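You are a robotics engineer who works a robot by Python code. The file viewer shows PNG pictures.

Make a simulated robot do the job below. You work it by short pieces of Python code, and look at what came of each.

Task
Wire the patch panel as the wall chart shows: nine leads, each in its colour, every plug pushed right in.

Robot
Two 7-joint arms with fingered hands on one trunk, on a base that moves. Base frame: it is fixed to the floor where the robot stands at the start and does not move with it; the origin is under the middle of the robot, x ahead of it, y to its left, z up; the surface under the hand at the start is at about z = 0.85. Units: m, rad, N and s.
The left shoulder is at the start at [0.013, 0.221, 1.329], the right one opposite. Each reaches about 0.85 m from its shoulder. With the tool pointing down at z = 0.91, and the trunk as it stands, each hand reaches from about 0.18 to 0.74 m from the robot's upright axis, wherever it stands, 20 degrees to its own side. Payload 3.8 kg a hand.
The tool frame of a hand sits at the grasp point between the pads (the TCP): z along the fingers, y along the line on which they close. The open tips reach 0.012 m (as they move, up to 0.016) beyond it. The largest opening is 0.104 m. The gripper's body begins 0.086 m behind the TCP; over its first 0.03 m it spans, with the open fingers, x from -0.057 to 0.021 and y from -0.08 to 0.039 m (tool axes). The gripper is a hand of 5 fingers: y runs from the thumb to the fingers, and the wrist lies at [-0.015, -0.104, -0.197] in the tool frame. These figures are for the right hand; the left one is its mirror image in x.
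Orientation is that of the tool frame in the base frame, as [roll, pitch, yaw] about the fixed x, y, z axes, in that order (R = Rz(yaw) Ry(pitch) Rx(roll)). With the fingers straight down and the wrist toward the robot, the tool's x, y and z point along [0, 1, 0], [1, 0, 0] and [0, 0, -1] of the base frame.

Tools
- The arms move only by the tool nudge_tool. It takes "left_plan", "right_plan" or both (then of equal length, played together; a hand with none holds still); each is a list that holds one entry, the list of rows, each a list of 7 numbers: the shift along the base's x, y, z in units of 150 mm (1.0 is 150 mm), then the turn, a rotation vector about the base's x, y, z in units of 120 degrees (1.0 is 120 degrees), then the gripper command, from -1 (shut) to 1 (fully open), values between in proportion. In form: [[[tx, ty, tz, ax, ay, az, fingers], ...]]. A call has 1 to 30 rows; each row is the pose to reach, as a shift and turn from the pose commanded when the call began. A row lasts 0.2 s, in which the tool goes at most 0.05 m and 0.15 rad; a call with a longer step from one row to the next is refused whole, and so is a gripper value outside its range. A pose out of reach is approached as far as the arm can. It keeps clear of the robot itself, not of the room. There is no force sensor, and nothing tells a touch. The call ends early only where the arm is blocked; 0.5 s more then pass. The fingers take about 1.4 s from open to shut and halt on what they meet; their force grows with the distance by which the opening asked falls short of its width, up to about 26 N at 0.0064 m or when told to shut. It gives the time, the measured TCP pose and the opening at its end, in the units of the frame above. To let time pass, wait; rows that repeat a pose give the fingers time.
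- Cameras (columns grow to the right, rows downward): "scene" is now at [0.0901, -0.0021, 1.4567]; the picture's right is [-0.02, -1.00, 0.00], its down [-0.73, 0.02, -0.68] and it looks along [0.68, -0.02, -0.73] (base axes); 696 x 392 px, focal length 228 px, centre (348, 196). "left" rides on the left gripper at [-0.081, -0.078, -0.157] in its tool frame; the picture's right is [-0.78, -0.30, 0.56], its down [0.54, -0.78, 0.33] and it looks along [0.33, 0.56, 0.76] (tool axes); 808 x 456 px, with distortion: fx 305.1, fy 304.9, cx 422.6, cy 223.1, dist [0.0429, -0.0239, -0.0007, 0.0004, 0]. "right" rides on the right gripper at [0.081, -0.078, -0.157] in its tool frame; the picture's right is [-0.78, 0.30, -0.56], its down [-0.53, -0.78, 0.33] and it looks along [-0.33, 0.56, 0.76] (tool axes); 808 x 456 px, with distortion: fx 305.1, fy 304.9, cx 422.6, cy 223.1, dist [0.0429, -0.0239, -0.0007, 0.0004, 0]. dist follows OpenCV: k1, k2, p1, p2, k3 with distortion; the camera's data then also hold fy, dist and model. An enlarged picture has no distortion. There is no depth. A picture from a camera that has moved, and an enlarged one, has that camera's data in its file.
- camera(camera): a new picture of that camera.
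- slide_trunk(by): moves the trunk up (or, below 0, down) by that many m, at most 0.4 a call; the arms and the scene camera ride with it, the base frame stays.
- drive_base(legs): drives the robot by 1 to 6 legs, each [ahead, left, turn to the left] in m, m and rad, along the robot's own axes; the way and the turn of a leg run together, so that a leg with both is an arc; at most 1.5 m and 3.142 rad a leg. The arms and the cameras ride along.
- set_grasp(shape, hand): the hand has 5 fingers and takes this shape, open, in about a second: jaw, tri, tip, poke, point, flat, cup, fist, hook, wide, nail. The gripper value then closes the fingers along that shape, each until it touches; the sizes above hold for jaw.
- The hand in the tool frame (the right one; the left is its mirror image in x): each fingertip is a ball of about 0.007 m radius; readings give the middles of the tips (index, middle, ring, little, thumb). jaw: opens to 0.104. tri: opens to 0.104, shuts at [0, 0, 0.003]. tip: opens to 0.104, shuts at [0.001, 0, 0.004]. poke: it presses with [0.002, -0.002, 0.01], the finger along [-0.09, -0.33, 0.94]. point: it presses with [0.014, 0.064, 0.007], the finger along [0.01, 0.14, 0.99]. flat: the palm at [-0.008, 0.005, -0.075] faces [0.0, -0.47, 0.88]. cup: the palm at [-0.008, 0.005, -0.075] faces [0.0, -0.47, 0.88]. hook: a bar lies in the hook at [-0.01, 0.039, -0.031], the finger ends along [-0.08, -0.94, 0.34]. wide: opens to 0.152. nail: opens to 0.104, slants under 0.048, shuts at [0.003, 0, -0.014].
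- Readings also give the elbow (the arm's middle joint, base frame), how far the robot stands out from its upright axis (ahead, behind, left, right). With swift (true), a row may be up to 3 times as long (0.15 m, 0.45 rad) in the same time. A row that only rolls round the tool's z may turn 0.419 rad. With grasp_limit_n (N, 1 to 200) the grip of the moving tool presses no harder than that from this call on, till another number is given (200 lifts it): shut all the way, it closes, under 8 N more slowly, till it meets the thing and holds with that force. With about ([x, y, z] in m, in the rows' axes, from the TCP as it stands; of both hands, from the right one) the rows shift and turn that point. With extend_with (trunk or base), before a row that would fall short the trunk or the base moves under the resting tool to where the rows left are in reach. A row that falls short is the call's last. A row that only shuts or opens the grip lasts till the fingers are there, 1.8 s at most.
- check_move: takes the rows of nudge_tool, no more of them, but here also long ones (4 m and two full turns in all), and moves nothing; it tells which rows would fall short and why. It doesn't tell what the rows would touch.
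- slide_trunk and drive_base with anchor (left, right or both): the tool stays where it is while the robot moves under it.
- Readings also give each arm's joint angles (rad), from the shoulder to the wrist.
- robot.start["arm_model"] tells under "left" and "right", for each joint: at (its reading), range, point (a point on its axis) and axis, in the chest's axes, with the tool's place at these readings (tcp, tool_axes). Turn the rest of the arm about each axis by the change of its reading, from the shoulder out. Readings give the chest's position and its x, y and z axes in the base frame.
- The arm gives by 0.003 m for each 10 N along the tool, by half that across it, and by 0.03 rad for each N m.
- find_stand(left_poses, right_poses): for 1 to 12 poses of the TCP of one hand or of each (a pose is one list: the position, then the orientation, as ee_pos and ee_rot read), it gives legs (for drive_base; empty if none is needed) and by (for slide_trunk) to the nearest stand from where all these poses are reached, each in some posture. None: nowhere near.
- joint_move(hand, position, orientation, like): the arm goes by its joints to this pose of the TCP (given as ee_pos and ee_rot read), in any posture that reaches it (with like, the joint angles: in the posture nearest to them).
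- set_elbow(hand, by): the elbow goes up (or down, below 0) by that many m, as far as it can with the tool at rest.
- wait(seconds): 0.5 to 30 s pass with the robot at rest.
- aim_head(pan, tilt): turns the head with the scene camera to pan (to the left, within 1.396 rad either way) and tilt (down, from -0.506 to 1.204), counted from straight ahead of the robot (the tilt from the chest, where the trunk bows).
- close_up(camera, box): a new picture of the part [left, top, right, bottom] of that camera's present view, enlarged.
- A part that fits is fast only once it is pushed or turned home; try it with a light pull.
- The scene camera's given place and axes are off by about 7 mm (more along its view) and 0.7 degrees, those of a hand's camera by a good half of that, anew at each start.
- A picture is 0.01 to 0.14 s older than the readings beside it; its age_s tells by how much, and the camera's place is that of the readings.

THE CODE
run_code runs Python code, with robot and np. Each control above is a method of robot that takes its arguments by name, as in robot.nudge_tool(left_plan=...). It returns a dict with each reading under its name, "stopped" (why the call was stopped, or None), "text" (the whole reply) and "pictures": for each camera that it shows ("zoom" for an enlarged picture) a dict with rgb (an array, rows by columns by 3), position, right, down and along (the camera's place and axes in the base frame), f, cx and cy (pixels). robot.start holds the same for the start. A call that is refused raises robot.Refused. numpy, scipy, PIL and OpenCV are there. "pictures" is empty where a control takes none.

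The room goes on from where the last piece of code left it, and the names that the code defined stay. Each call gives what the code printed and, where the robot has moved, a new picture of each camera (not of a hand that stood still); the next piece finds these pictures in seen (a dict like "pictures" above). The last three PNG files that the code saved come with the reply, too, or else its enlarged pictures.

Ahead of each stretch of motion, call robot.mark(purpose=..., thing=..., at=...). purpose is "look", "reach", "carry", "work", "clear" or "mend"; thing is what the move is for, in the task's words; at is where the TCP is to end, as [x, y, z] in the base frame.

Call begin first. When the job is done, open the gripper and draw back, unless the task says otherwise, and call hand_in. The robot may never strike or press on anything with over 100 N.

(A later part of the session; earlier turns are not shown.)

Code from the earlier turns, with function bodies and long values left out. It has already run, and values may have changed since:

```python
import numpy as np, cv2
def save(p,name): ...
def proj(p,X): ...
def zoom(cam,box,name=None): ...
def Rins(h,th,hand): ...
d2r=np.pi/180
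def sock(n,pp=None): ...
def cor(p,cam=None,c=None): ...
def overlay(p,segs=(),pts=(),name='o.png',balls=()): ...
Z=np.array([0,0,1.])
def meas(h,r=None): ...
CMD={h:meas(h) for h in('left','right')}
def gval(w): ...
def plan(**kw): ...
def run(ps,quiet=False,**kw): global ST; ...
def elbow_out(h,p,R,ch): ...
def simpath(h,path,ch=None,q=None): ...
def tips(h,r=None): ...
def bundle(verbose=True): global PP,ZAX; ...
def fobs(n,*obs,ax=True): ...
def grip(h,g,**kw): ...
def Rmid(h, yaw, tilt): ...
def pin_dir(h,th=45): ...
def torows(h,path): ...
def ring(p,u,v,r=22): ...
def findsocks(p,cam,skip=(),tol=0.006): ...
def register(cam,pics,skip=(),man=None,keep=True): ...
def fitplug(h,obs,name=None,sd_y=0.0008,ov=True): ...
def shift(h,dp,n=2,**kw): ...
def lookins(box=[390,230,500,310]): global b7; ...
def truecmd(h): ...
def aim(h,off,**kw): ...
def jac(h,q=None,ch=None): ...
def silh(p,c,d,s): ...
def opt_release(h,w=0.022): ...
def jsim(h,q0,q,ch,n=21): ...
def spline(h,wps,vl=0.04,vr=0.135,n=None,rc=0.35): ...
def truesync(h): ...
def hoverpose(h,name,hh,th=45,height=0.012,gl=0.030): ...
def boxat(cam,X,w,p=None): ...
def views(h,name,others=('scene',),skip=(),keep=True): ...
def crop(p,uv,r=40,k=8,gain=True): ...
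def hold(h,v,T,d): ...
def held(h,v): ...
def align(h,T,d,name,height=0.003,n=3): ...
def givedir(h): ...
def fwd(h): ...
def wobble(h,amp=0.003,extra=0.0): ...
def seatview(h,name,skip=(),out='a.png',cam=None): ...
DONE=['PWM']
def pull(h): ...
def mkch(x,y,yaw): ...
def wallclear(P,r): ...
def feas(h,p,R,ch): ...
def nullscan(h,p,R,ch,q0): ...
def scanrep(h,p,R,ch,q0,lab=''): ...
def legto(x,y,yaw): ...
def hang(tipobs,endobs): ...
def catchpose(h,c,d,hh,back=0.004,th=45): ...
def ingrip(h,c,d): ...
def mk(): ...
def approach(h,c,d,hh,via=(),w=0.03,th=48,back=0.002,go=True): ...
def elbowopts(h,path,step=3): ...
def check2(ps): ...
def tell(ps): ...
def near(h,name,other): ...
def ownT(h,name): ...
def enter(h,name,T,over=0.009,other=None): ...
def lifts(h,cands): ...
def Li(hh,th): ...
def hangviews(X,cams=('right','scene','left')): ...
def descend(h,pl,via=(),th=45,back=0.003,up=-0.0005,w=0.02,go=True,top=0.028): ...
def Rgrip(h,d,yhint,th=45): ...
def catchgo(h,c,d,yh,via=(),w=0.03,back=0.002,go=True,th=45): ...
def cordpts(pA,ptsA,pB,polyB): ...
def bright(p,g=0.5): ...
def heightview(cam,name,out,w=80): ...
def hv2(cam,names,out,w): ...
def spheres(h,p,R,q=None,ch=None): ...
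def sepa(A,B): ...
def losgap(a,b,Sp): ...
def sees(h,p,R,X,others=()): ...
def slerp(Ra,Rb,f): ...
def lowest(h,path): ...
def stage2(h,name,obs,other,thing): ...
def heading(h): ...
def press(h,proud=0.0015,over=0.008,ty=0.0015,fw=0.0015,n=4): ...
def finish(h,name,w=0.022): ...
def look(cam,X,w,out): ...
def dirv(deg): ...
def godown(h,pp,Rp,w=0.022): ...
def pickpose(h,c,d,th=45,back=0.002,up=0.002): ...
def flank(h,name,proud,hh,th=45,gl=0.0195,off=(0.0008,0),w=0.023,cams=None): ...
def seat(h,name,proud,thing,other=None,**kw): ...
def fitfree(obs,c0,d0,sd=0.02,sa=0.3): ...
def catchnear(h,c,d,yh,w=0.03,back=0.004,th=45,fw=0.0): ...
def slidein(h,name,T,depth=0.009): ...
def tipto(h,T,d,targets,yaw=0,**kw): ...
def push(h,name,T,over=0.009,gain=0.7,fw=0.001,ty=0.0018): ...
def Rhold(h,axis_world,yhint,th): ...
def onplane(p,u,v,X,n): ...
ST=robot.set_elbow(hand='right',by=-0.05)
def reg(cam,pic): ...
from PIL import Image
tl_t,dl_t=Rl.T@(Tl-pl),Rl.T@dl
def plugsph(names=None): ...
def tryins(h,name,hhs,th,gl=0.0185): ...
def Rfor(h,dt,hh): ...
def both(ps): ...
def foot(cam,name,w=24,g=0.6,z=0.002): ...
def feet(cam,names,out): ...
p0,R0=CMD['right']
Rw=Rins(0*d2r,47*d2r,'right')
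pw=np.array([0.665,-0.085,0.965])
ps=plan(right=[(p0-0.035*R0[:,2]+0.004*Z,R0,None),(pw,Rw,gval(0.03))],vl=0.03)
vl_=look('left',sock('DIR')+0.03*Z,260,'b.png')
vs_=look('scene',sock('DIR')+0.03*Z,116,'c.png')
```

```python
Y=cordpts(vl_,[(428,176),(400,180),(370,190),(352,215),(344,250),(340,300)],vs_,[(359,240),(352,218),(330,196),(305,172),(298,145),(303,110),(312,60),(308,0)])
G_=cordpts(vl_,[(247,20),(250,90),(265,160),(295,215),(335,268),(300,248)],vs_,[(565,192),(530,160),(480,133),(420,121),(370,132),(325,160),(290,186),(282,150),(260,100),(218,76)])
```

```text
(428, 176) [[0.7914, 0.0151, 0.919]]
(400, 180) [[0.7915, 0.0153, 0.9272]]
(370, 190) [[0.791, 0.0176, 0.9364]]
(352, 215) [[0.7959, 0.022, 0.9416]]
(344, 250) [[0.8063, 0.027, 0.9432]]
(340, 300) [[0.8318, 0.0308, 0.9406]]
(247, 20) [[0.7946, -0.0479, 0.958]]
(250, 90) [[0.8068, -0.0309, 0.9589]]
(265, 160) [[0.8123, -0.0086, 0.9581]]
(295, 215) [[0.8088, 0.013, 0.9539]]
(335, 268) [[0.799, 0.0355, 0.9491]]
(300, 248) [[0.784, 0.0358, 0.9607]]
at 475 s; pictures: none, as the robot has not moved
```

```python
truesync('left');RD=Rfor('left',dl_t,8)
pD=lambda hz,dy=0,dx=0: sock('DIR')+np.array([dx,dy,hz])-RD@tl_t
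ps=plan(left=[(pD(0.078,0.03,-0.035),RD,None),(pD(0.07,-0.005,-0.002),RD,None),(pD(0.04,-0.005),RD,None)],vl=0.025)
robot.mark(purpose='carry',thing='green lead to socket DIR',at=list(map(float,pD(0.01))))
if tell(ps):
    run(ps);print(ST['left_fingertips'][0],ST['left_fingertips'][4])
    vr_=look('right',sock('DIR')+0.03*Z,200,'a.png');vl_=look('left',sock('DIR')+0.03*Z,260,'b.png');vs_=look('scene',sock('DIR')+0.03*Z,116,'c.png')
```

```text
every row is in reach
left 7 rows | sim err 0.000 clear 0.112 at 6 [0.5138 0.3891 1.1555] end q [ 1.47  0.94 -1.62  1.79  0.55 -0.55  0.03] elbow [0.5138 0.3891 1.1555]
left pos [0.8197 0.0101 0.9585] err mm [ 0.   1.5 -1. ] rot err [0.005 0.005 0.003] gap 0.0051 q [1.48, 0.939, -1.628, 1.787, 0.562, -0.555, 0.023] elbow [0.5138, 0.3896, 1.1565]
right pos [ 0.6638 -0.0834  0.9645] err mm [-1.2  1.6 -0.5] rot err [ 0.006 -0.007 -0.007] gap 0.0289 q [1.176, 0.73, -1.276, 1.934, 1.154, -0.654, -0.983] elbow [0.2879, -0.411, 1.0913]
t 476.6 stopped None chest [0.1631, 0.0368, 1.1981]
[-0.0014, 0.009, 0.0038] [0.0005, -0.0117, 0.0022]
right [['DGND', 'D'], ['B', 'D', 'H'], ['G3', 'H']] dx [-1.3  0.5 -0.1  0.5  1.5  0.4] rms mm 0.093
left [['DGND'], ['B', 'D', 'E'], ['B', 'E']] dx [-0.9 -0.7 -0.9  0.8  0.3 -1.4] rms mm 0.023
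scene [['DGND'], ['DGND', 'H'], []] dx [ 0.1  0.2 -1.3 -0.4 -0.5  3.3] rms mm 0.026
at 477 s; pictures: scene, left, a.png, b.png, c.png
```

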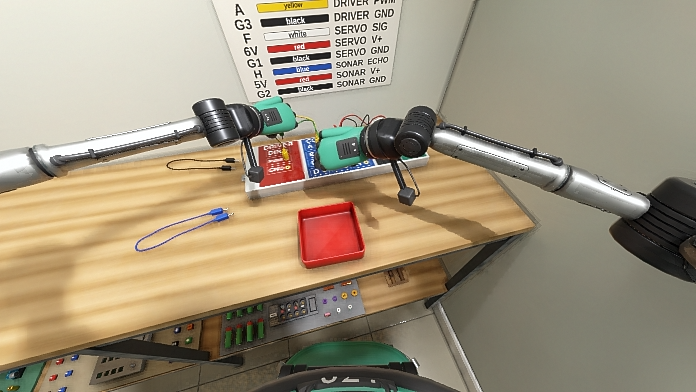

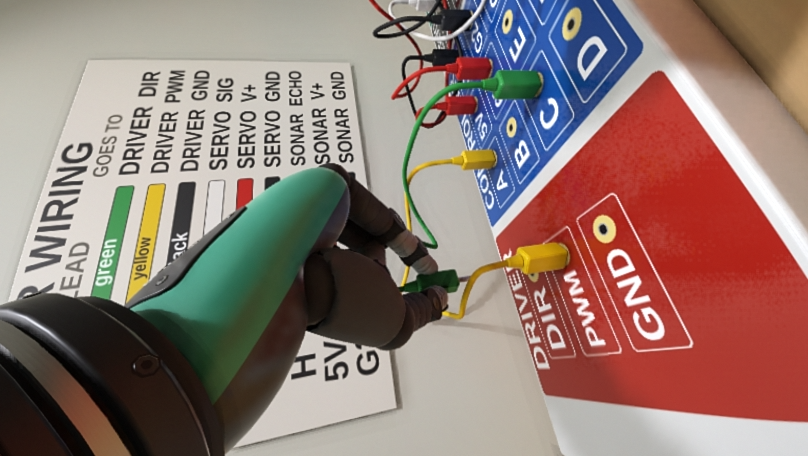

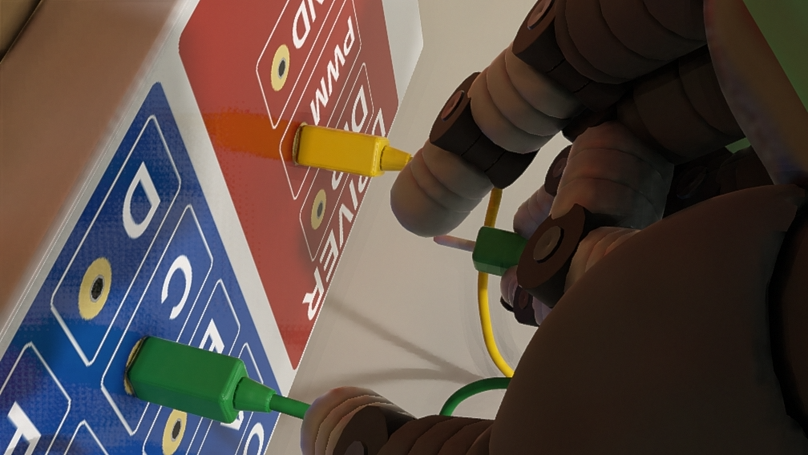

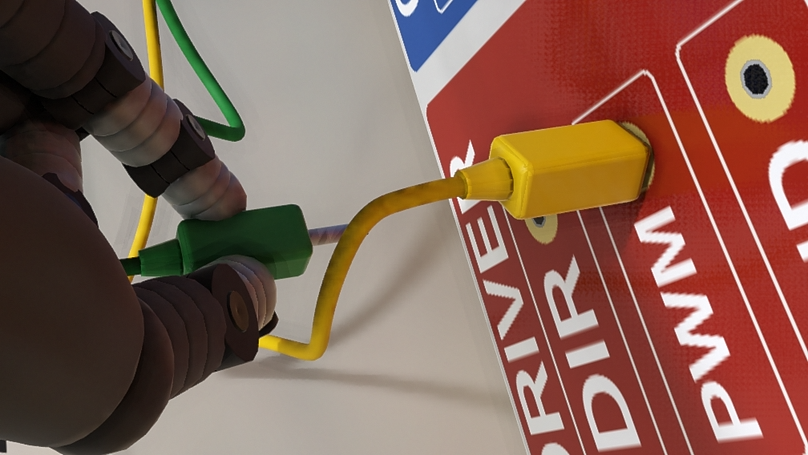

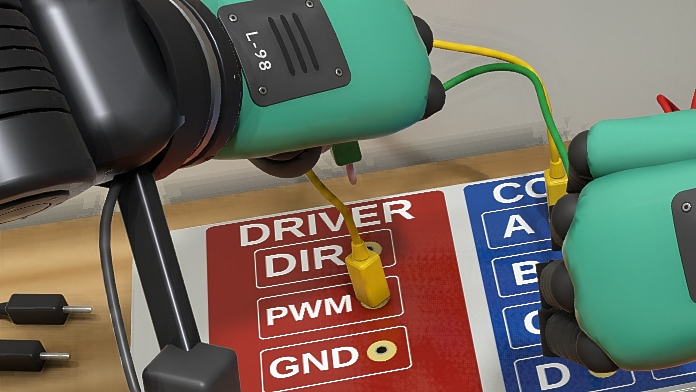

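```python
vl_=look('left',sock('DIR')+0.055*Z,135,'b.png');vr_=look('right',sock('DIR')+0.045*Z,100,'a.png')
save(crop(vs_,(349,168),r=50,k=7),'c.png');vsc=crop(vs_,(349,168),r=50,k=7)
```

```text
left [[], ['B', 'D', 'E'], ['B', 'E']] dx [-0.9 -0.7 -0.8  0.8  0.3 -1.3] rms mm 0.024
right [['DIR'], ['B', 'D', 'H'], ['G3', 'H']] dx [-1.2  0.2 -0.2 -0.1  1.5  0.3] rms mm 0.107
at 477 s; pictures: b.png, a.png, c.png
```

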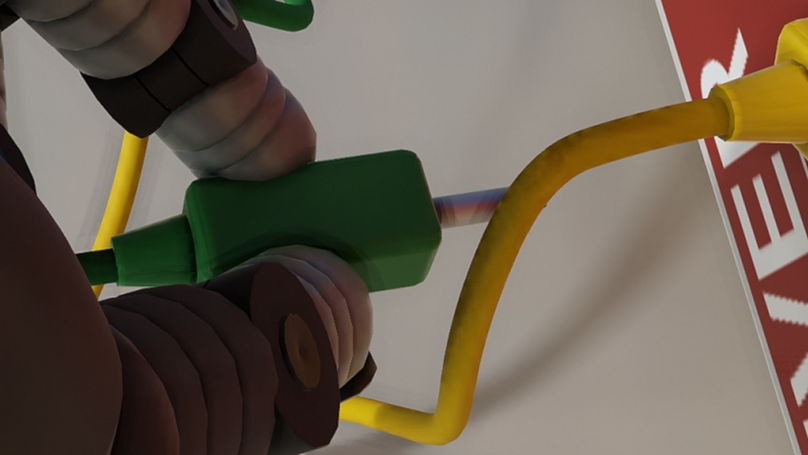

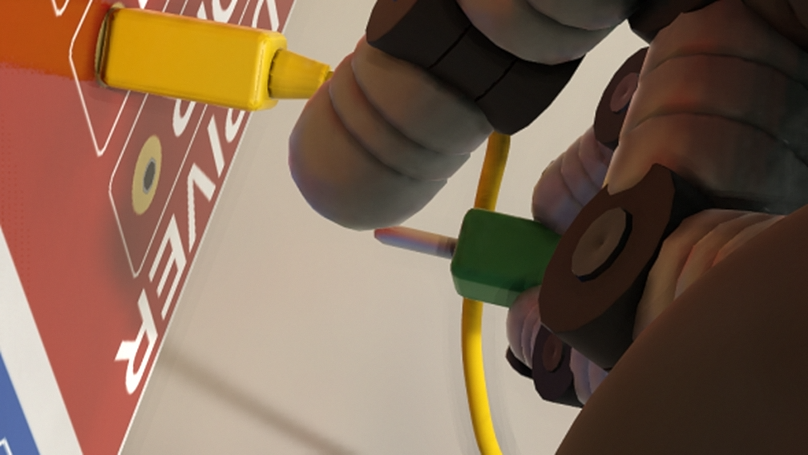

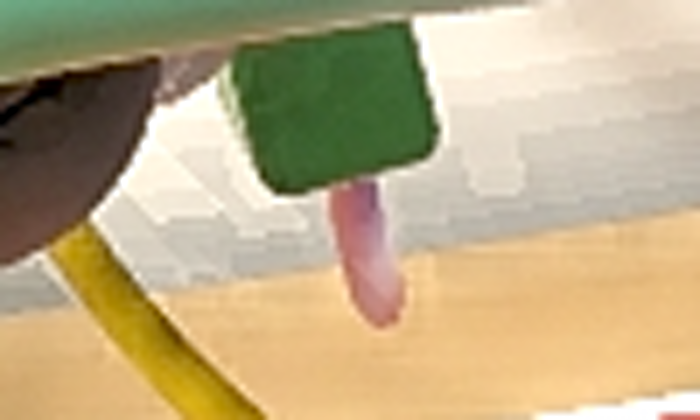

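```python
obs=[(vl_,None,(440,212)),(vl_,None,(500,204)),(vl_,0.048,(114,262)),(vl_,0,(548,199)),(vr_,0,(374,234)),(vr_,None,(450,248)),(vsc,0,(387,329)),(vsc,None,(354,186))]
T,d=fitplug('left',obs,name='DIR');hold('left',vl_,T,d)
```

```text
tip [0.8239 0.0111 0.9251] dir [ 0.0144 -0.0015 -0.9999] tilt deg 0.8 | tool tip [-0.0216 -0.0032  0.0257] dir [-0.7245 -0.0796  0.6847] grip from tip 0.0310 off -0.0006 0.0019 res [-0.  -0.6  1.  -0.3 -0.5 -1.8 -0.6 -0.4 -0.5 -0.6 -1.1  2.6 -2.  -0.8  0.5  0.1]
offset mm [-0.58 -2.24 39.26]
at 477 s; pictures: a.png, b.png, c.png
```

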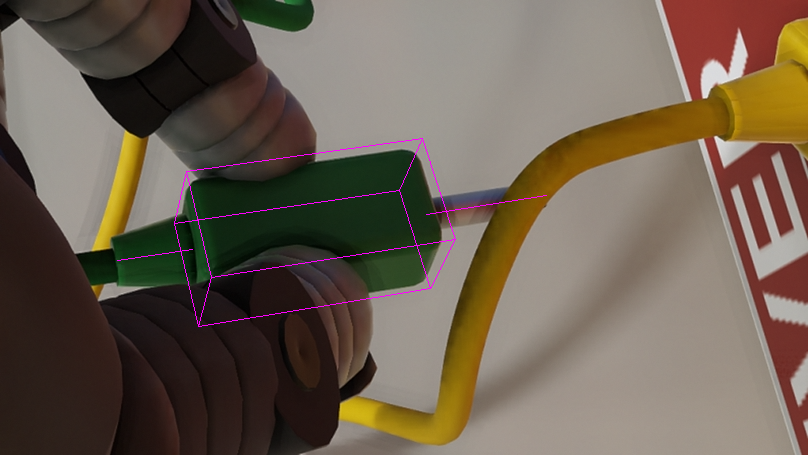

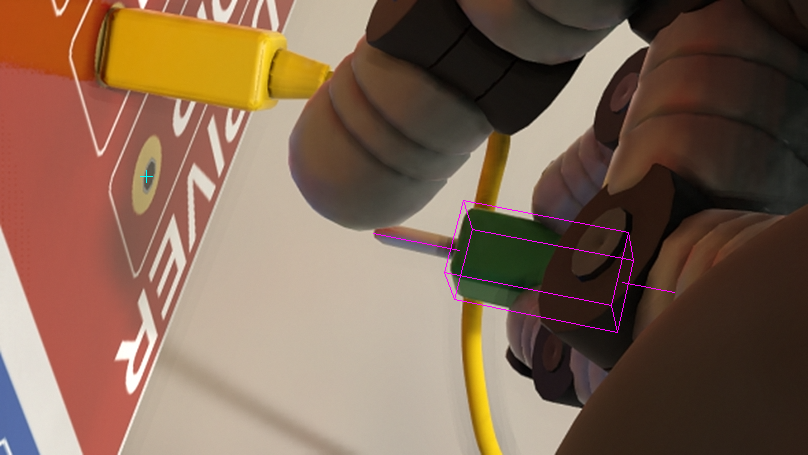

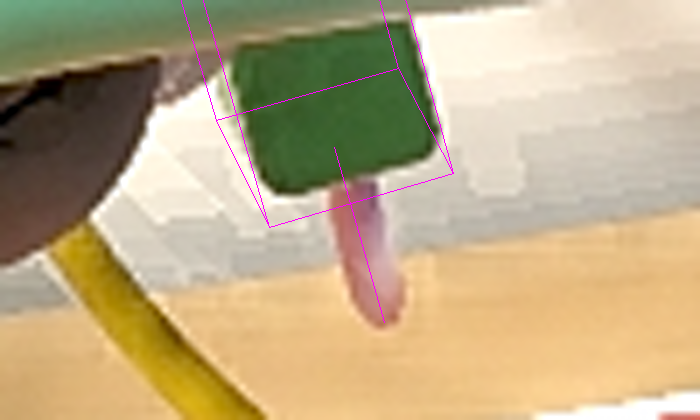

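```python
S_=sock('DIR')
ps=tipto('left',T,d,[S_+[0,-0.002,0.018],S_+0.004*Z],vl=0.014)
robot.mark(purpose='work',thing='green plug into DIR',at=list(map(float,ps['left'][-1][0]-0.018*Z)))
run(ps);print(ST['left_fingertips'][0],ST['left_fingertips'][4])
T,d,vo,v2=near('left','DIR','right')
vs_=look('scene',sock('DIR')+0.01*Z,116,'c.png');overlay(crop(vs_,proj(vs_,S_+0.005*Z),r=50,k=7),[],[T,S_],'c.png')
```

```text
left pos [0.8201 0.0126 0.9249] err mm [-0.7  0.3  1.6] rot err [0.005 0.001 0.005] gap 0.0051 q [1.398, 0.918, -1.616, 1.738, 0.48, -0.513, 0.061] elbow [0.5144, 0.3843, 1.14]
right pos [ 0.6637 -0.0834  0.9646] err mm [-1.3  1.6 -0.4] rot err [ 0.006 -0.007 -0.007] gap 0.0289 q [1.176, 0.73, -1.276, 1.934, 1.154, -0.654, -0.983] elbow [0.2879, -0.411, 1.0913]
t 477.9 stopped None chest [0.163, 0.0369, 1.1981]
[-0.0014, 0.009, 0.0038] [0.0005, -0.0117, 0.0022]
left [[], ['B', 'D', 'E'], []] dx [-0.7  0.9  0.6 -0.6 -0.1 -0.4] rms mm 0.015
right [[], ['B', 'D', 'G3', 'H']] dx [-1.1  0.4 -0.4  1.2  1.4  0.3] rms mm 0.083
offset [0.59 0.71 4.51] dir [ 0.0045  0.0015 -1.    ]
scene [['DGND'], ['DGND', 'H'], []] dx [ 0.2  0.4 -2.  -0.6 -0.5  4.3] rms mm 0.032
at 478 s; pictures: scene, left, a.png, b.png, c.png
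```

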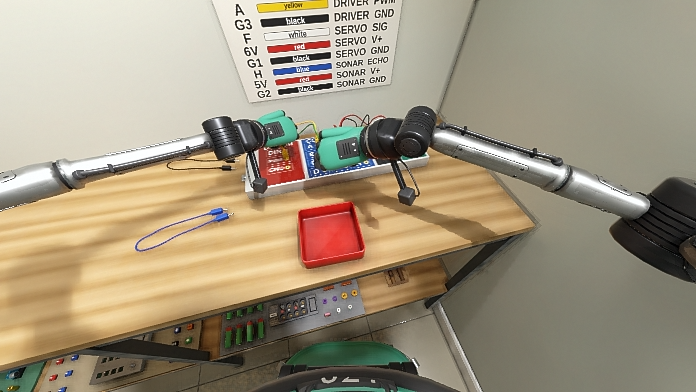

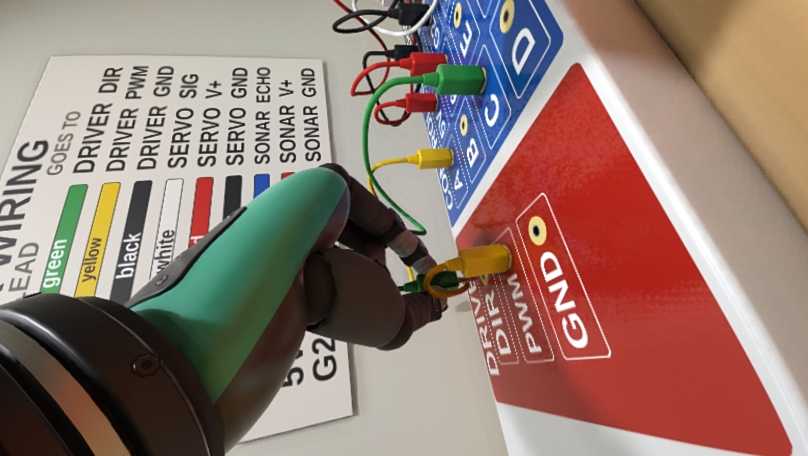

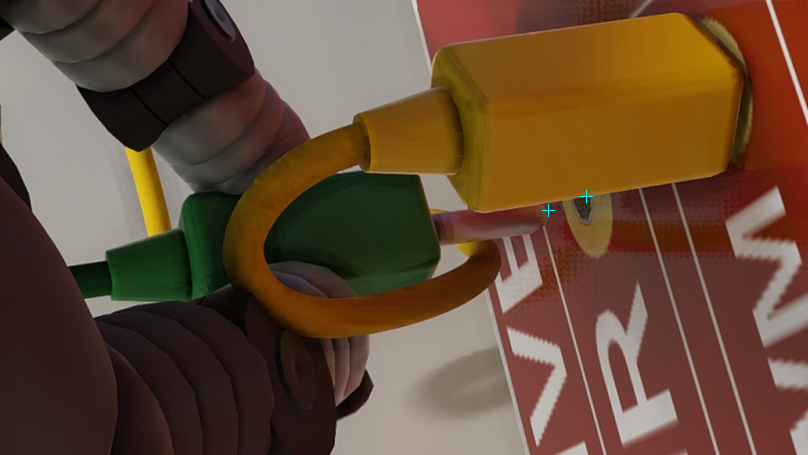

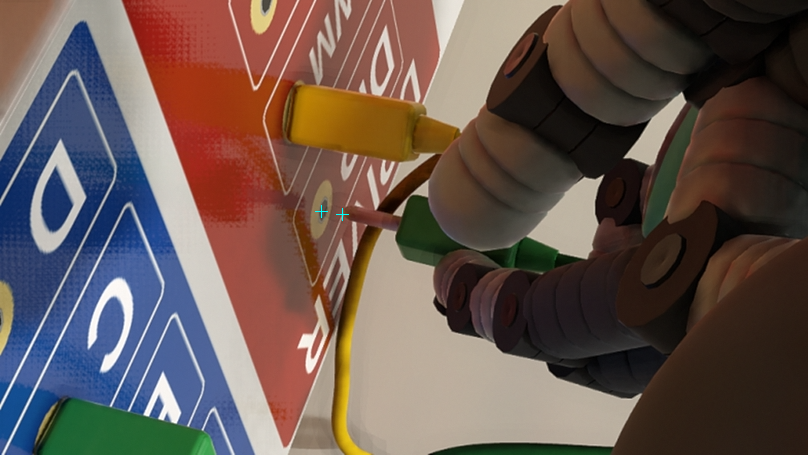

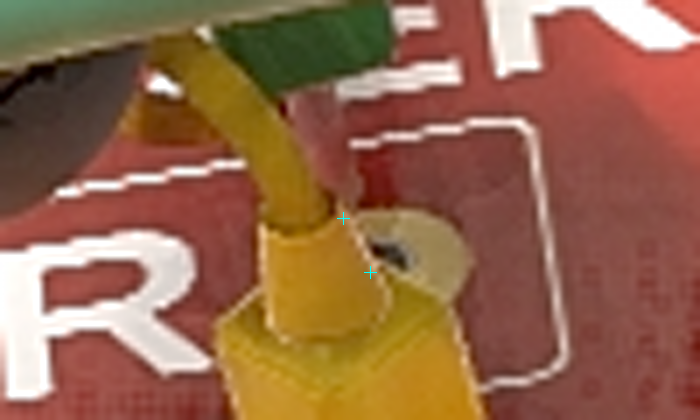

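```python
def regman(cam,X,w,man,extra=()):
    full=robot.camera(camera=cam)['pictures'][cam]
    ps_=[zoom(cam,boxat(cam,X,w,full)),zoom(cam,boxat(cam,sock('E'),330,full))]+[zoom(cam,b) for b in extra]
    return register(cam,ps_,skip=DONE+list(man),man=man,keep=False)[0]
vo=regman('left',S_+0.02*Z,135,{'DIR':(586,208)},extra=[[380,226,808,456]]);v2=regman('right',S_+0.02*Z,135,{'DIR':(322,210)})
Y=cordpts(vo,[(240,250),(262,305),(330,320),(400,307),(460,288),(490,262),(470,245),(440,218)],v2,[(470,130),(438,162),(400,190),(372,232),(355,280),(345,340),(341,410),(352,450)])
oc=crop(vo,(520,220),r=120,k=3);overlay(oc,[],[S_],'a.png');rc=crop(v2,(360,220),r=80,k=5);overlay(rc,[],[S_],'b.png')
```

```text
left [['DIR'], ['B', 'D', 'E'], []] dx [-0.1  0.2  2.1 -0.1 -1.6 -1.4] rms mm 0.158
right [['DIR'], ['B', 'D', 'H']] dx [-1.   0.1 -0.  -0.4  0.7  0.3] rms mm 0.11
(240, 250) []
(262, 305) []
(330, 320) []
(400, 307) [[0.8074, 0.0251, 0.9143], [0.9123, -0.001, 0.8815]]
(460, 288) [[0.8195, 0.0211, 0.9039], [0.8745, 0.0072, 0.8846]]
(490, 262) [[0.8333, 0.0153, 0.8951]]
(470, 245) [[0.8223, 0.0161, 0.9006], [0.8506, 0.0083, 0.8903]]
(440, 218) [[0.8104, 0.0163, 0.9071], [0.8631, 0.0007, 0.8887]]
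at 478 s; pictures: a.png, b.png
```

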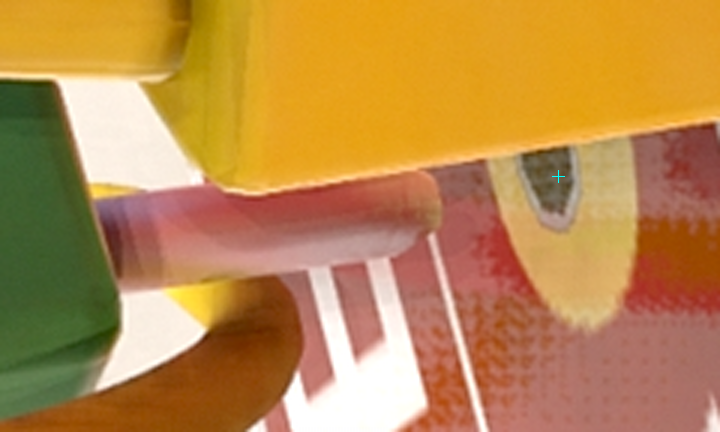

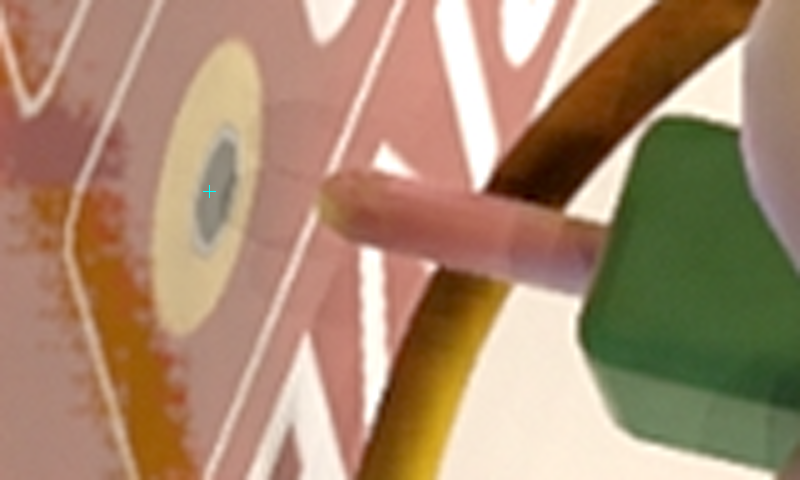

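```python
vs_=look('scene',S_+0.01*Z,116,'c.png')
sc=crop(vs_,proj(vs_,S_+0.012*Z),r=100,k=4);
P_=[S_,np.array([0.8074,0.0251,0.9143]),np.array([0.8195,0.0211,0.9039]),np.array([0.8333,0.0153,0.8951]),np.array([0.8506,0.0083,0.8903])]
overlay(sc,[],P_,'c.png')
overlay(bright(vo,.6),[],P_,'a.png');overlay(bright(v2,.6),[],P_,'b.png')
print(vo['position'],v2['position'],tips('left'))
```

```text
scene [['DGND'], ['DGND', 'H'], []] dx [ 0.1  0.3 -1.8 -0.5 -0.5  3.8] rms mm 0.029
[0.6432 0.0659 0.9655] [ 0.4878 -0.1644  1.0104] (array([0.8232, 0.0037, 0.922 ]), array([0.8203, 0.0243, 0.9228]))
at 478 s; pictures: c.png, a.png, b.png
```

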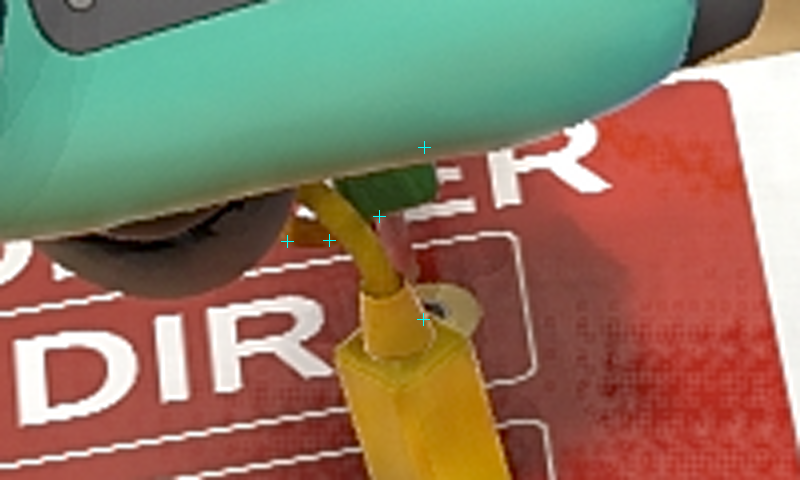

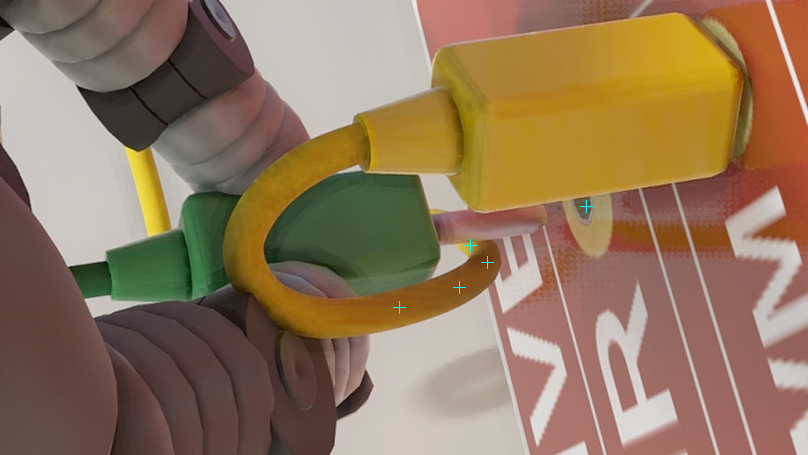

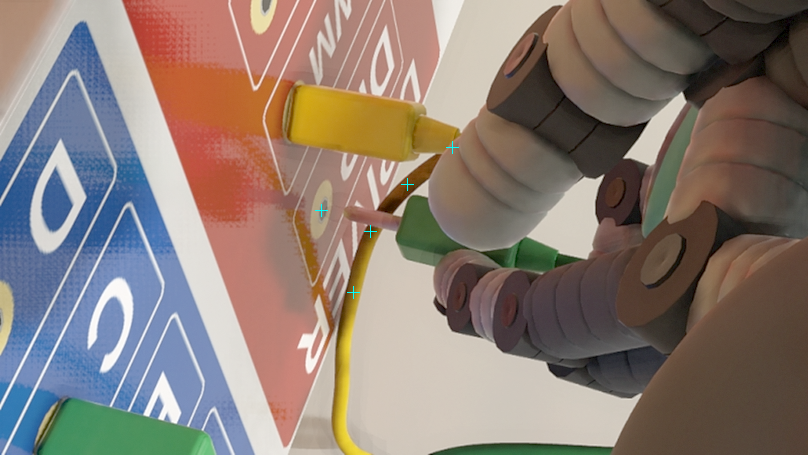

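```python
T,d=held('left',vo);print((T-S_)*1e3)
truesync('left');p0,R0=CMD['left'];e=T-S_;base=p0-e-np.array([0,0,0.0005])
robot.mark(purpose='work',thing='yellow cord, swept off socket DIR',at=list(map(float,base+[0.007,0.026,0.0025])))
path=[(base+np.array(o)*1e-3,R0,-1) for o in ((1,3,3),(3,11,2.7),(6,21,2.7),(7,27,2.7),(6,22,3),(3,11,3.5),(0.5,2,4),(0,0,4))]
print(min(sepa(spheres('left',p,R),plugsph(['PWM'])[:3]) for p,R,_ in path))
run({'left':path});print(ST['left_fingertips'][0],ST['left_fingertips'][4])
vo=look('left',S_+0.02*Z,135,'a.png');v2=look('right',S_+0.02*Z,135,'b.png')
p=robot.camera(camera='left')['pictures']['left'];save(p,'c.png')
```

```text
[ 1.383 -0.665  3.74 ]
0.014689594838656221
left pos [0.8191 0.013  0.9232] err mm [-0.4 -0.1  0.5] rot err [0.005 0.001 0.005] gap 0.0051 q [1.382, 0.922, -1.602, 1.742, 0.475, -0.517, 0.058] elbow [0.5109, 0.3878, 1.1381]
right pos [ 0.6639 -0.0833  0.9645] err mm [-1.1  1.7 -0.5] rot err [ 0.006 -0.007 -0.007] gap 0.0289 q [1.176, 0.73, -1.276, 1.934, 1.154, -0.654, -0.983] elbow [0.2879, -0.411, 1.0913]
t 479.7 stopped None chest [0.1633, 0.0369, 1.1981]
[-0.0014, 0.009, 0.0038] [0.0005, -0.0117, 0.0022]
left [[], ['B', 'D', 'E'], ['B', 'D', 'E']] dx [-0.9  1.2  0.3 -0.5  0.2 -0.1] rms mm 0.015
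right [[], ['B', 'D', 'G3', 'H'], ['G3', 'H']] dx [-1.3  0.5 -0.2  0.4  1.2  0.4] rms mm 0.044
at 480 s; pictures: scene, a.png, b.png, c.png
```

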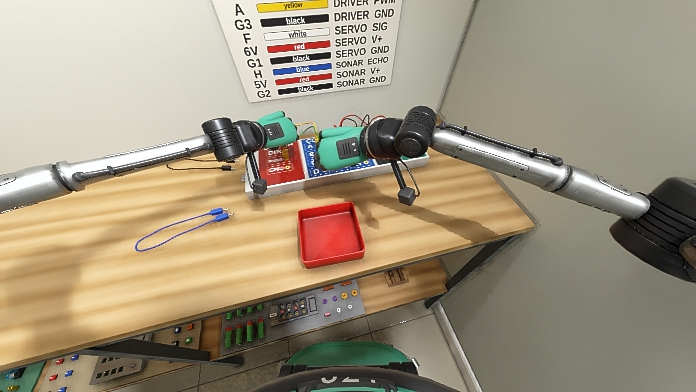

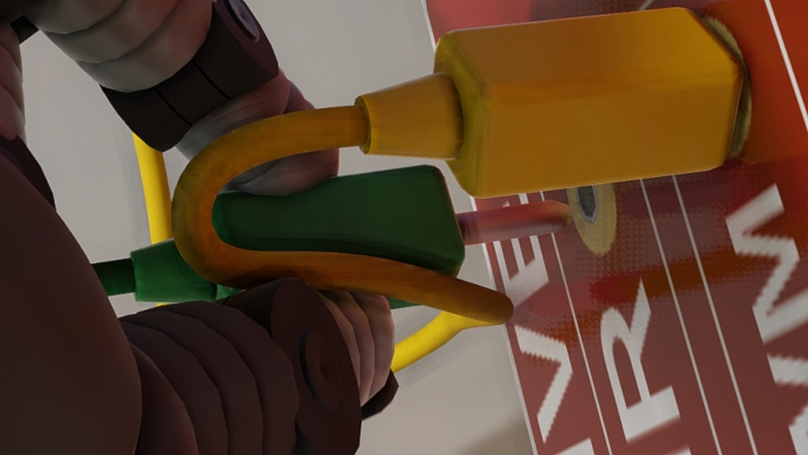

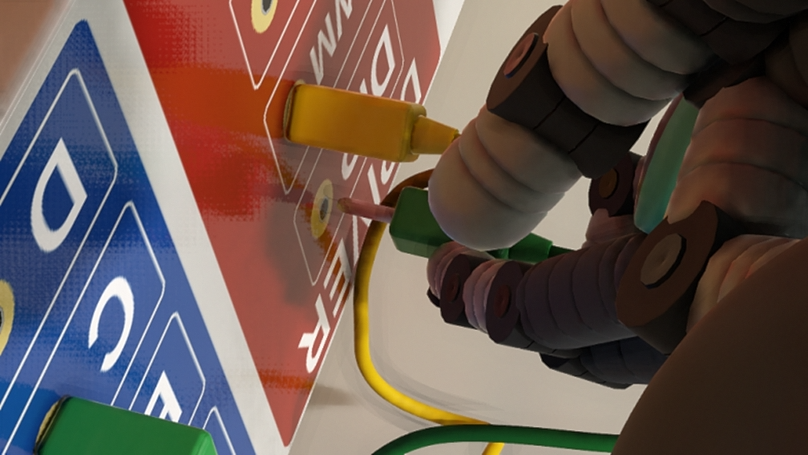

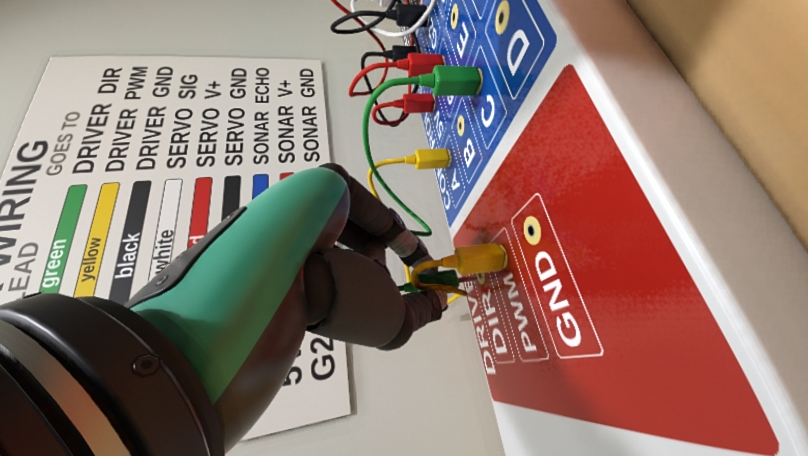

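```python
vo=regman('left',S_+0.02*Z,135,{'DIR':(590,203)},extra=[[380,226,808,456]]);v2=regman('right',S_+0.02*Z,135,{'DIR':(322,210)})
Y=cordpts(vo,[(330,270),(400,283),(460,298),(490,307),(500,312),(480,317),(450,325),(400,352)],v2,[(470,165),(432,175),(400,187),(380,215),(366,260),(361,320),(364,365),(385,395),(430,415)])
for y in Y:
    for q in y: print(((q-S_)*1e3).round(1),round(np.linalg.norm((q-S_)[:2])*1e3,1))
oc=crop(vo,(540,220),r=120,k=3);overlay(oc,[],[S_],'a.png');rc=crop(v2,(360,220),r=80,k=5);overlay(rc,[],[S_],'b.png')
```

```text
left [['DIR'], ['B', 'D', 'E'], []] dx [-0.4  0.6  1.4 -0.3 -1.2 -0.8] rms mm 0.126
right [['DIR'], ['B', 'D', 'G3', 'H']] dx [-1.3  0.5 -0.3  0.5  1.4  0.4] rms mm 0.043
(330, 270) [[0.8069, 0.0211, 0.9199], [0.8854, -0.0005, 0.9001]]
(400, 283) [[0.813, 0.0219, 0.9124], [0.8832, 0.0034, 0.8912]]
(460, 298) [[0.8208, 0.0223, 0.9042], [0.8678, 0.0106, 0.8886]]
(490, 307) [[0.8279, 0.022, 0.8989], [0.8519, 0.0162, 0.8905]]
(500, 312) [[0.8342, 0.0212, 0.8957]]
(480, 317) [[0.8253, 0.0235, 0.9011], [0.8611, 0.015, 0.8889]]
(450, 325) [[0.8224, 0.0245, 0.9054], [0.8802, 0.0109, 0.8867]]
(400, 352) [[0.82, 0.0269, 0.9121], [0.9009, 0.0087, 0.8885]]
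[-17.5   7.8  34.1] 19.2
[ 61.  -13.9  14.3] 62.5
[-11.4   8.5  26.6] 14.2
[ 58.7 -10.    5.4] 59.6
[-3.6  9.  18.4] 9.7
[43.4 -2.8  2.7] 43.5
[ 3.5  8.7 13.1] 9.3
[27.4  2.9  4.6] 27.6
[9.8 7.8 9.9] 12.6
[ 0.8 10.2 15.3] 10.2
[36.6  1.7  3. ] 36.7
[-2.1 11.1 19.6] 11.3
[55.7 -2.4  0.9] 55.8
[-4.5 13.6 26.3] 14.3
[76.4 -4.6  2.6] 76.6
at 480 s; pictures: a.png, b.png
```

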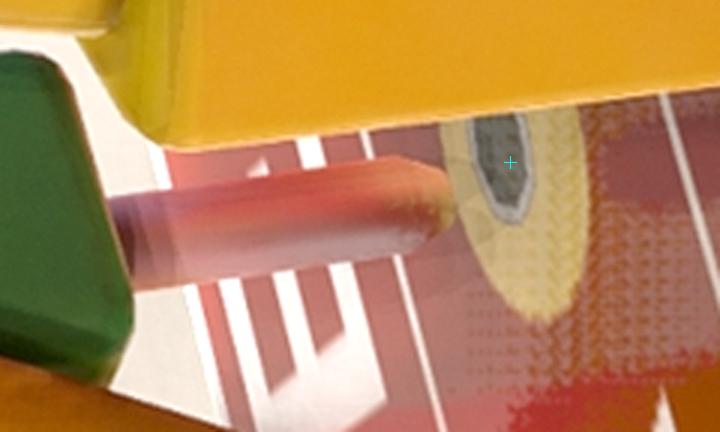

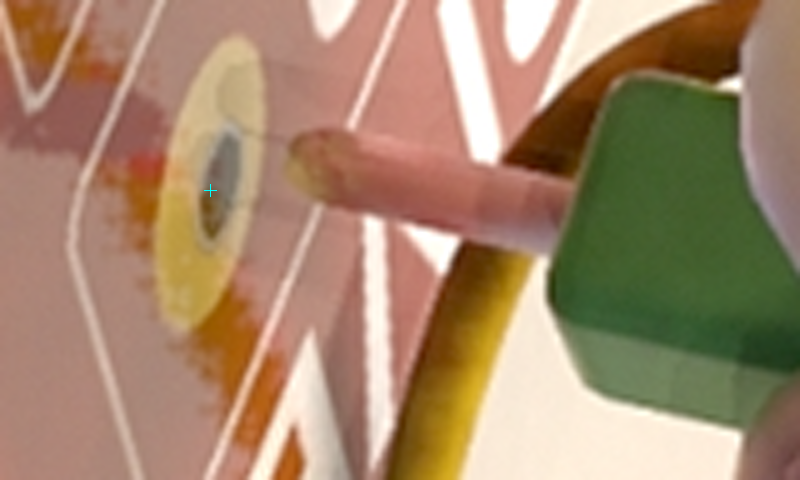

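```python
obs=[(oc,0,(456,199)),(oc,None,(130,243)),(vo,0.048,(133,275)),(rc,0,(285,162)),(rc,None,(560,217))]
T,d=fitplug('left',obs,name='DIR');hold('left',vo,T,d)
```

```text
tip [0.8232 0.0147 0.889 ] dir [ 0.0348  0.0027 -0.9994] tilt deg 2.0 | tool tip [-0.0218 -0.0038  0.0264] dir [-0.7029 -0.0774  0.707 ] grip from tip 0.0318 off 0.0000 0.0014 res [-0.6 -0.1  0.1  0.1  0.1 -0.6  0.2  0.5 -1.9  0.   0.3 -0. ]
offset mm [-1.22  1.35  3.16]
at 480 s; pictures: a.png, b.png, c.png
```

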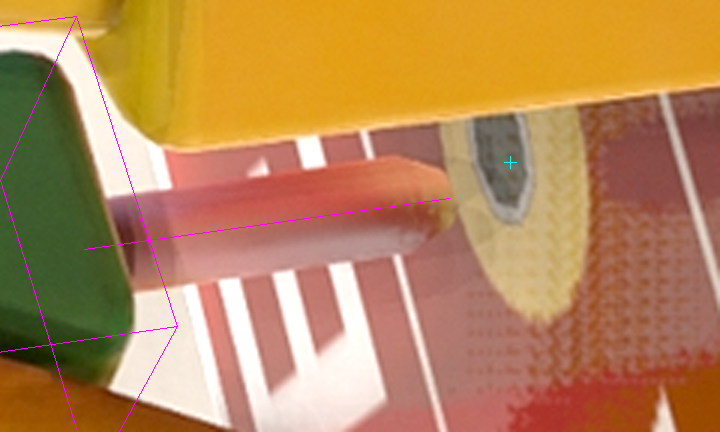

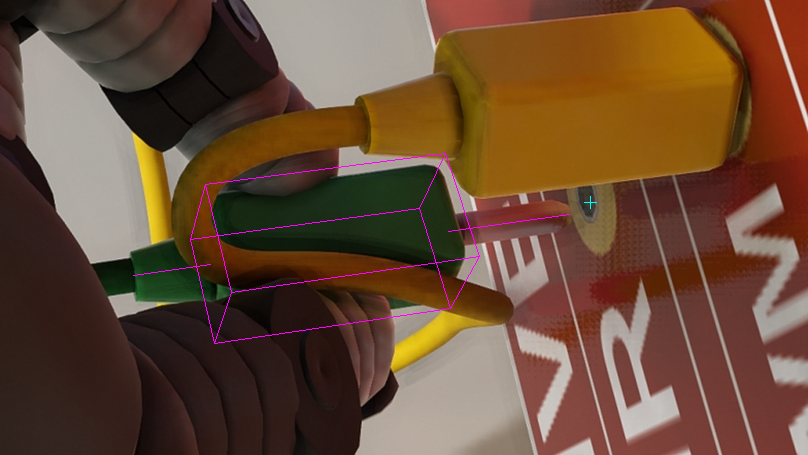

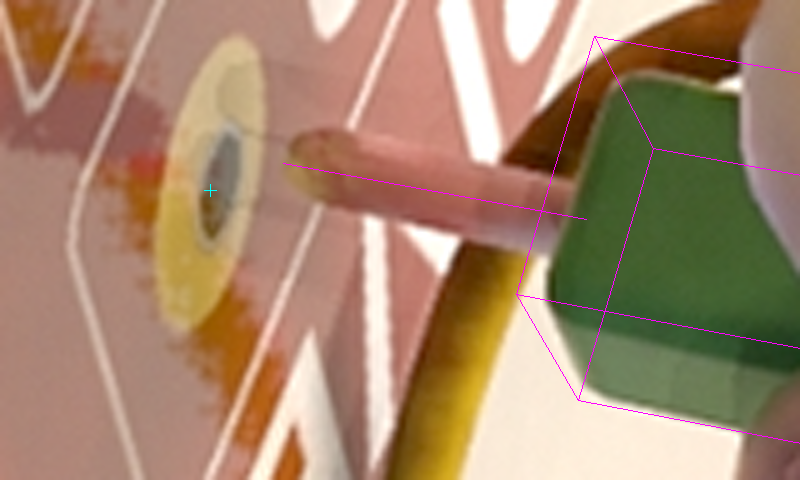

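```python
ps=tipto('left',T,d,[S_+[0,0,0.003]],yaw=-6,n=2)
robot.mark(purpose='work',thing='green plug into DIR',at=list(map(float,ps['left'][-1][0]-0.017*Z)))
run(ps)
vo=look('left',S_+0.02*Z,135,'a.png');v2=regman('right',S_+0.02*Z,135,{'DIR':(322,210)})
T,d=held('left',vo);print((T-S_)*1e3,d)
oc=crop(vo,proj(vo,S_+0.005*Z),r=120,k=3);overlay(oc,[],[S_,T],'a.png');rc=crop(v2,(360,220),r=80,k=5);overlay(rc,[],[S_,T],'b.png');overlay(bright(vo,.6),[],[S_,T],'c.png')
```

```text
left pos [0.8208 0.0126 0.9209] err mm [-0.6  0.5 -2.3] rot err [-0.     0.002  0.005] gap 0.0051 q [1.489, 0.93, -1.717, 1.695, 0.719, -0.372, -0.14] elbow [0.5138, 0.3865, 1.1545]
right pos [ 0.6637 -0.0835  0.9645] err mm [-1.3  1.5 -0.5] rot err [ 0.006 -0.007 -0.007] gap 0.0289 q [1.176, 0.73, -1.276, 1.934, 1.154, -0.654, -0.983] elbow [0.2879, -0.411, 1.0913]
t 480.6 stopped None chest [0.1631, 0.0369, 1.1981]
left [[], ['B', 'D', 'E'], ['B', 'D', 'E']] dx [ 0.5 -0.2 -0.2  1.6  0.7  0.3] rms mm 0.015
right [['DIR'], ['B', 'D', 'H']] dx [-1.2  0.5 -0.2  0.6  1.3  0.3] rms mm 0.092
[-1.7963  0.3564  2.4744] [-0.0011 -0.0036 -1.    ]
at 481 s; pictures: scene, left, a.png, b.png, c.png
```

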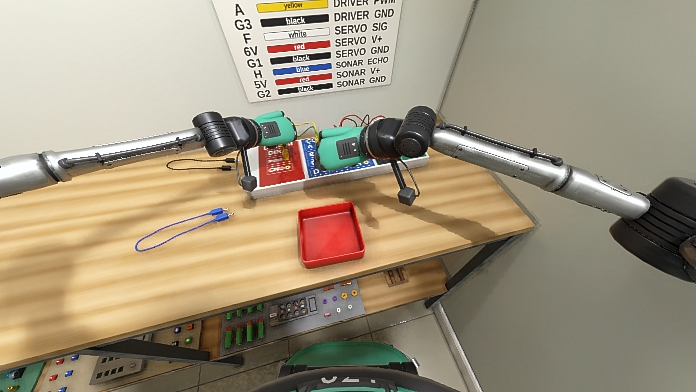

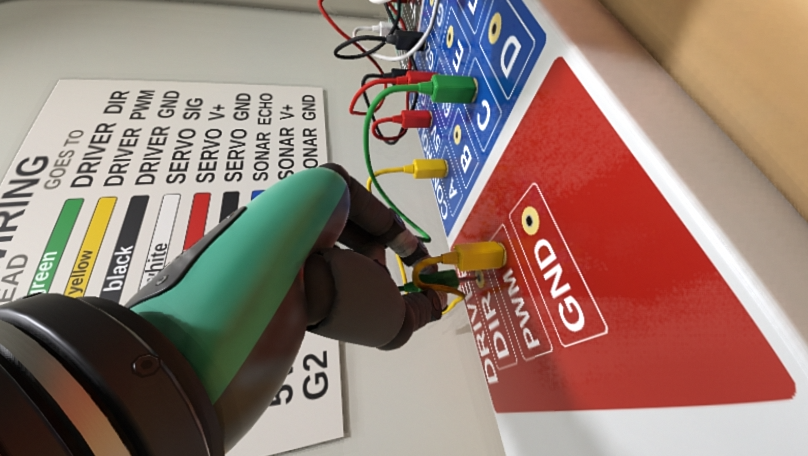

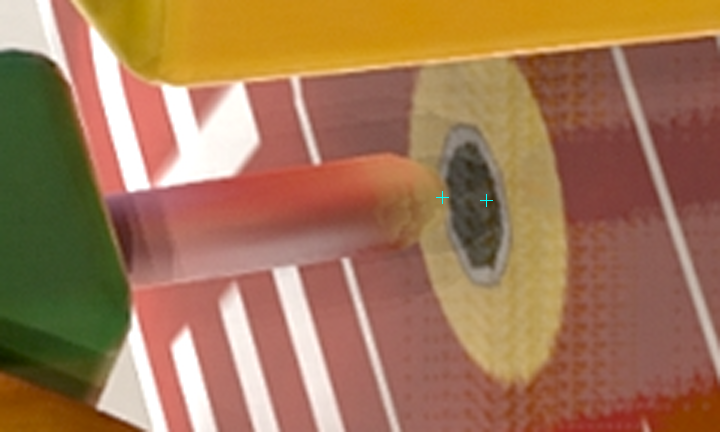

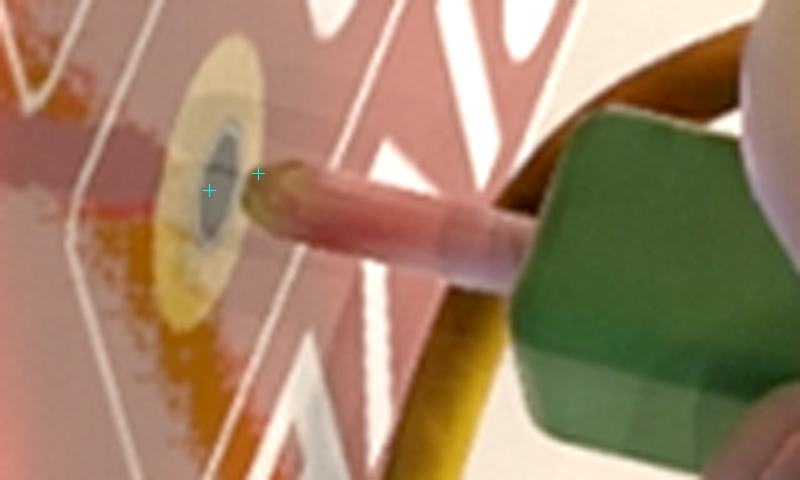

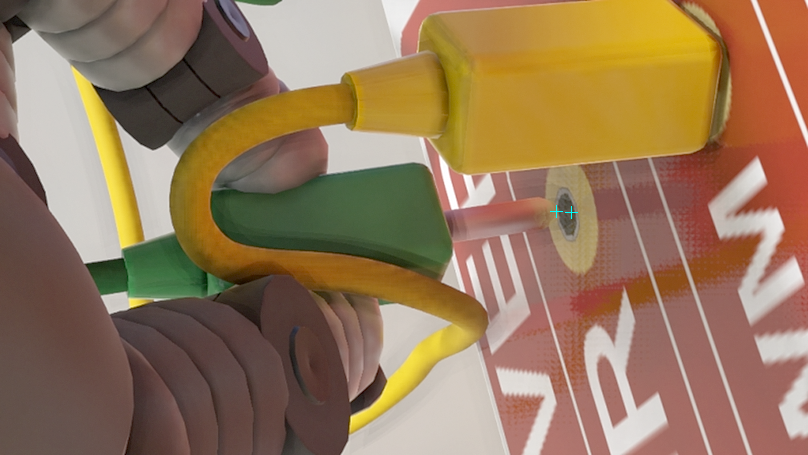

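```python
u0,v0=vo['cx']-oc['cx']/3,vo['cy']-oc['cy']/3
f_=lambda u,v:(u0+u/3,v0+v/3)
vo2=regman('left',S_+0.02*Z,135,{'DIR':f_(487,211)},extra=[[380,226,808,456]])
obs=[(vo2,0,f_(445,195)),(vo2,None,f_(130,238)),(vo2,0.048,(126,272)),(rc,0,(240,193)),(rc,None,(520,253))]
T,d=fitplug('left',obs,name='DIR',ov=False)
if np.linalg.norm((T-S_)[:2])<0.0013:
    truesync('left');push('left','DIR',T,over=0.009);print(ST['left_fingertips'][0],ST['left_fingertips'][4])
    va=heightview('left','DIR','a.png',135);vb=heightview('right','DIR','b.png',90)
```

```text
left [['DIR'], ['B', 'D', 'E'], []] dx [ 0.6 -0.5  0.2  1.3  0.2  0.3] rms mm 0.047
tip [0.8235 0.0129 0.8877] dir [-0.003  -0.0082 -1.    ] tilt deg 0.5 | tool tip [-0.0214 -0.003   0.0254] dir [-0.704  -0.0749  0.7062] grip from tip 0.0306 off -0.0007 0.0010 res [ 0.3 -0.4  0.2  0.4  0.2  0.4  0.6  0.5 -1.9 -0.8  0.2 -0. ]
offset mm [-0.99 -0.44  1.89]
give [ 0.1872 -0.1896  1.    ]
left pos [0.82   0.014  0.9044] err mm [-1.7 -1.7  8.5] rot err [-0.006 -0.     0.002] gap 0.0057 q [1.428, 0.922, -1.695, 1.665, 0.661, -0.34, -0.119] elbow [0.5111, 0.3844, 1.1444]
right pos [ 0.6642 -0.0835  0.9647] err mm [-0.8  1.5 -0.3] rot err [ 0.006 -0.007 -0.007] gap 0.0289 q [1.176, 0.73, -1.276, 1.934, 1.154, -0.653, -0.983] elbow [0.2879, -0.411, 1.0913]
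t 482.5 stopped None chest [0.1616, 0.0376, 1.1981]
[-0.0014, 0.009, 0.0038] [0.0026, -0.0097, 0.0021]
left [[], ['B', 'D', 'E'], ['B', 'D', 'E']] dx [-0.9  0.3 -0.1  0.7 -0.1 -1. ] rms mm 0.022
right [[], ['B', 'D', 'H'], ['D', 'G3', 'H']] dx [-0.4  2.1 -0.1 -0.5  1.9 -0.1] rms mm 0.071
at 482 s; pictures: scene, left, a.png, b.png
```

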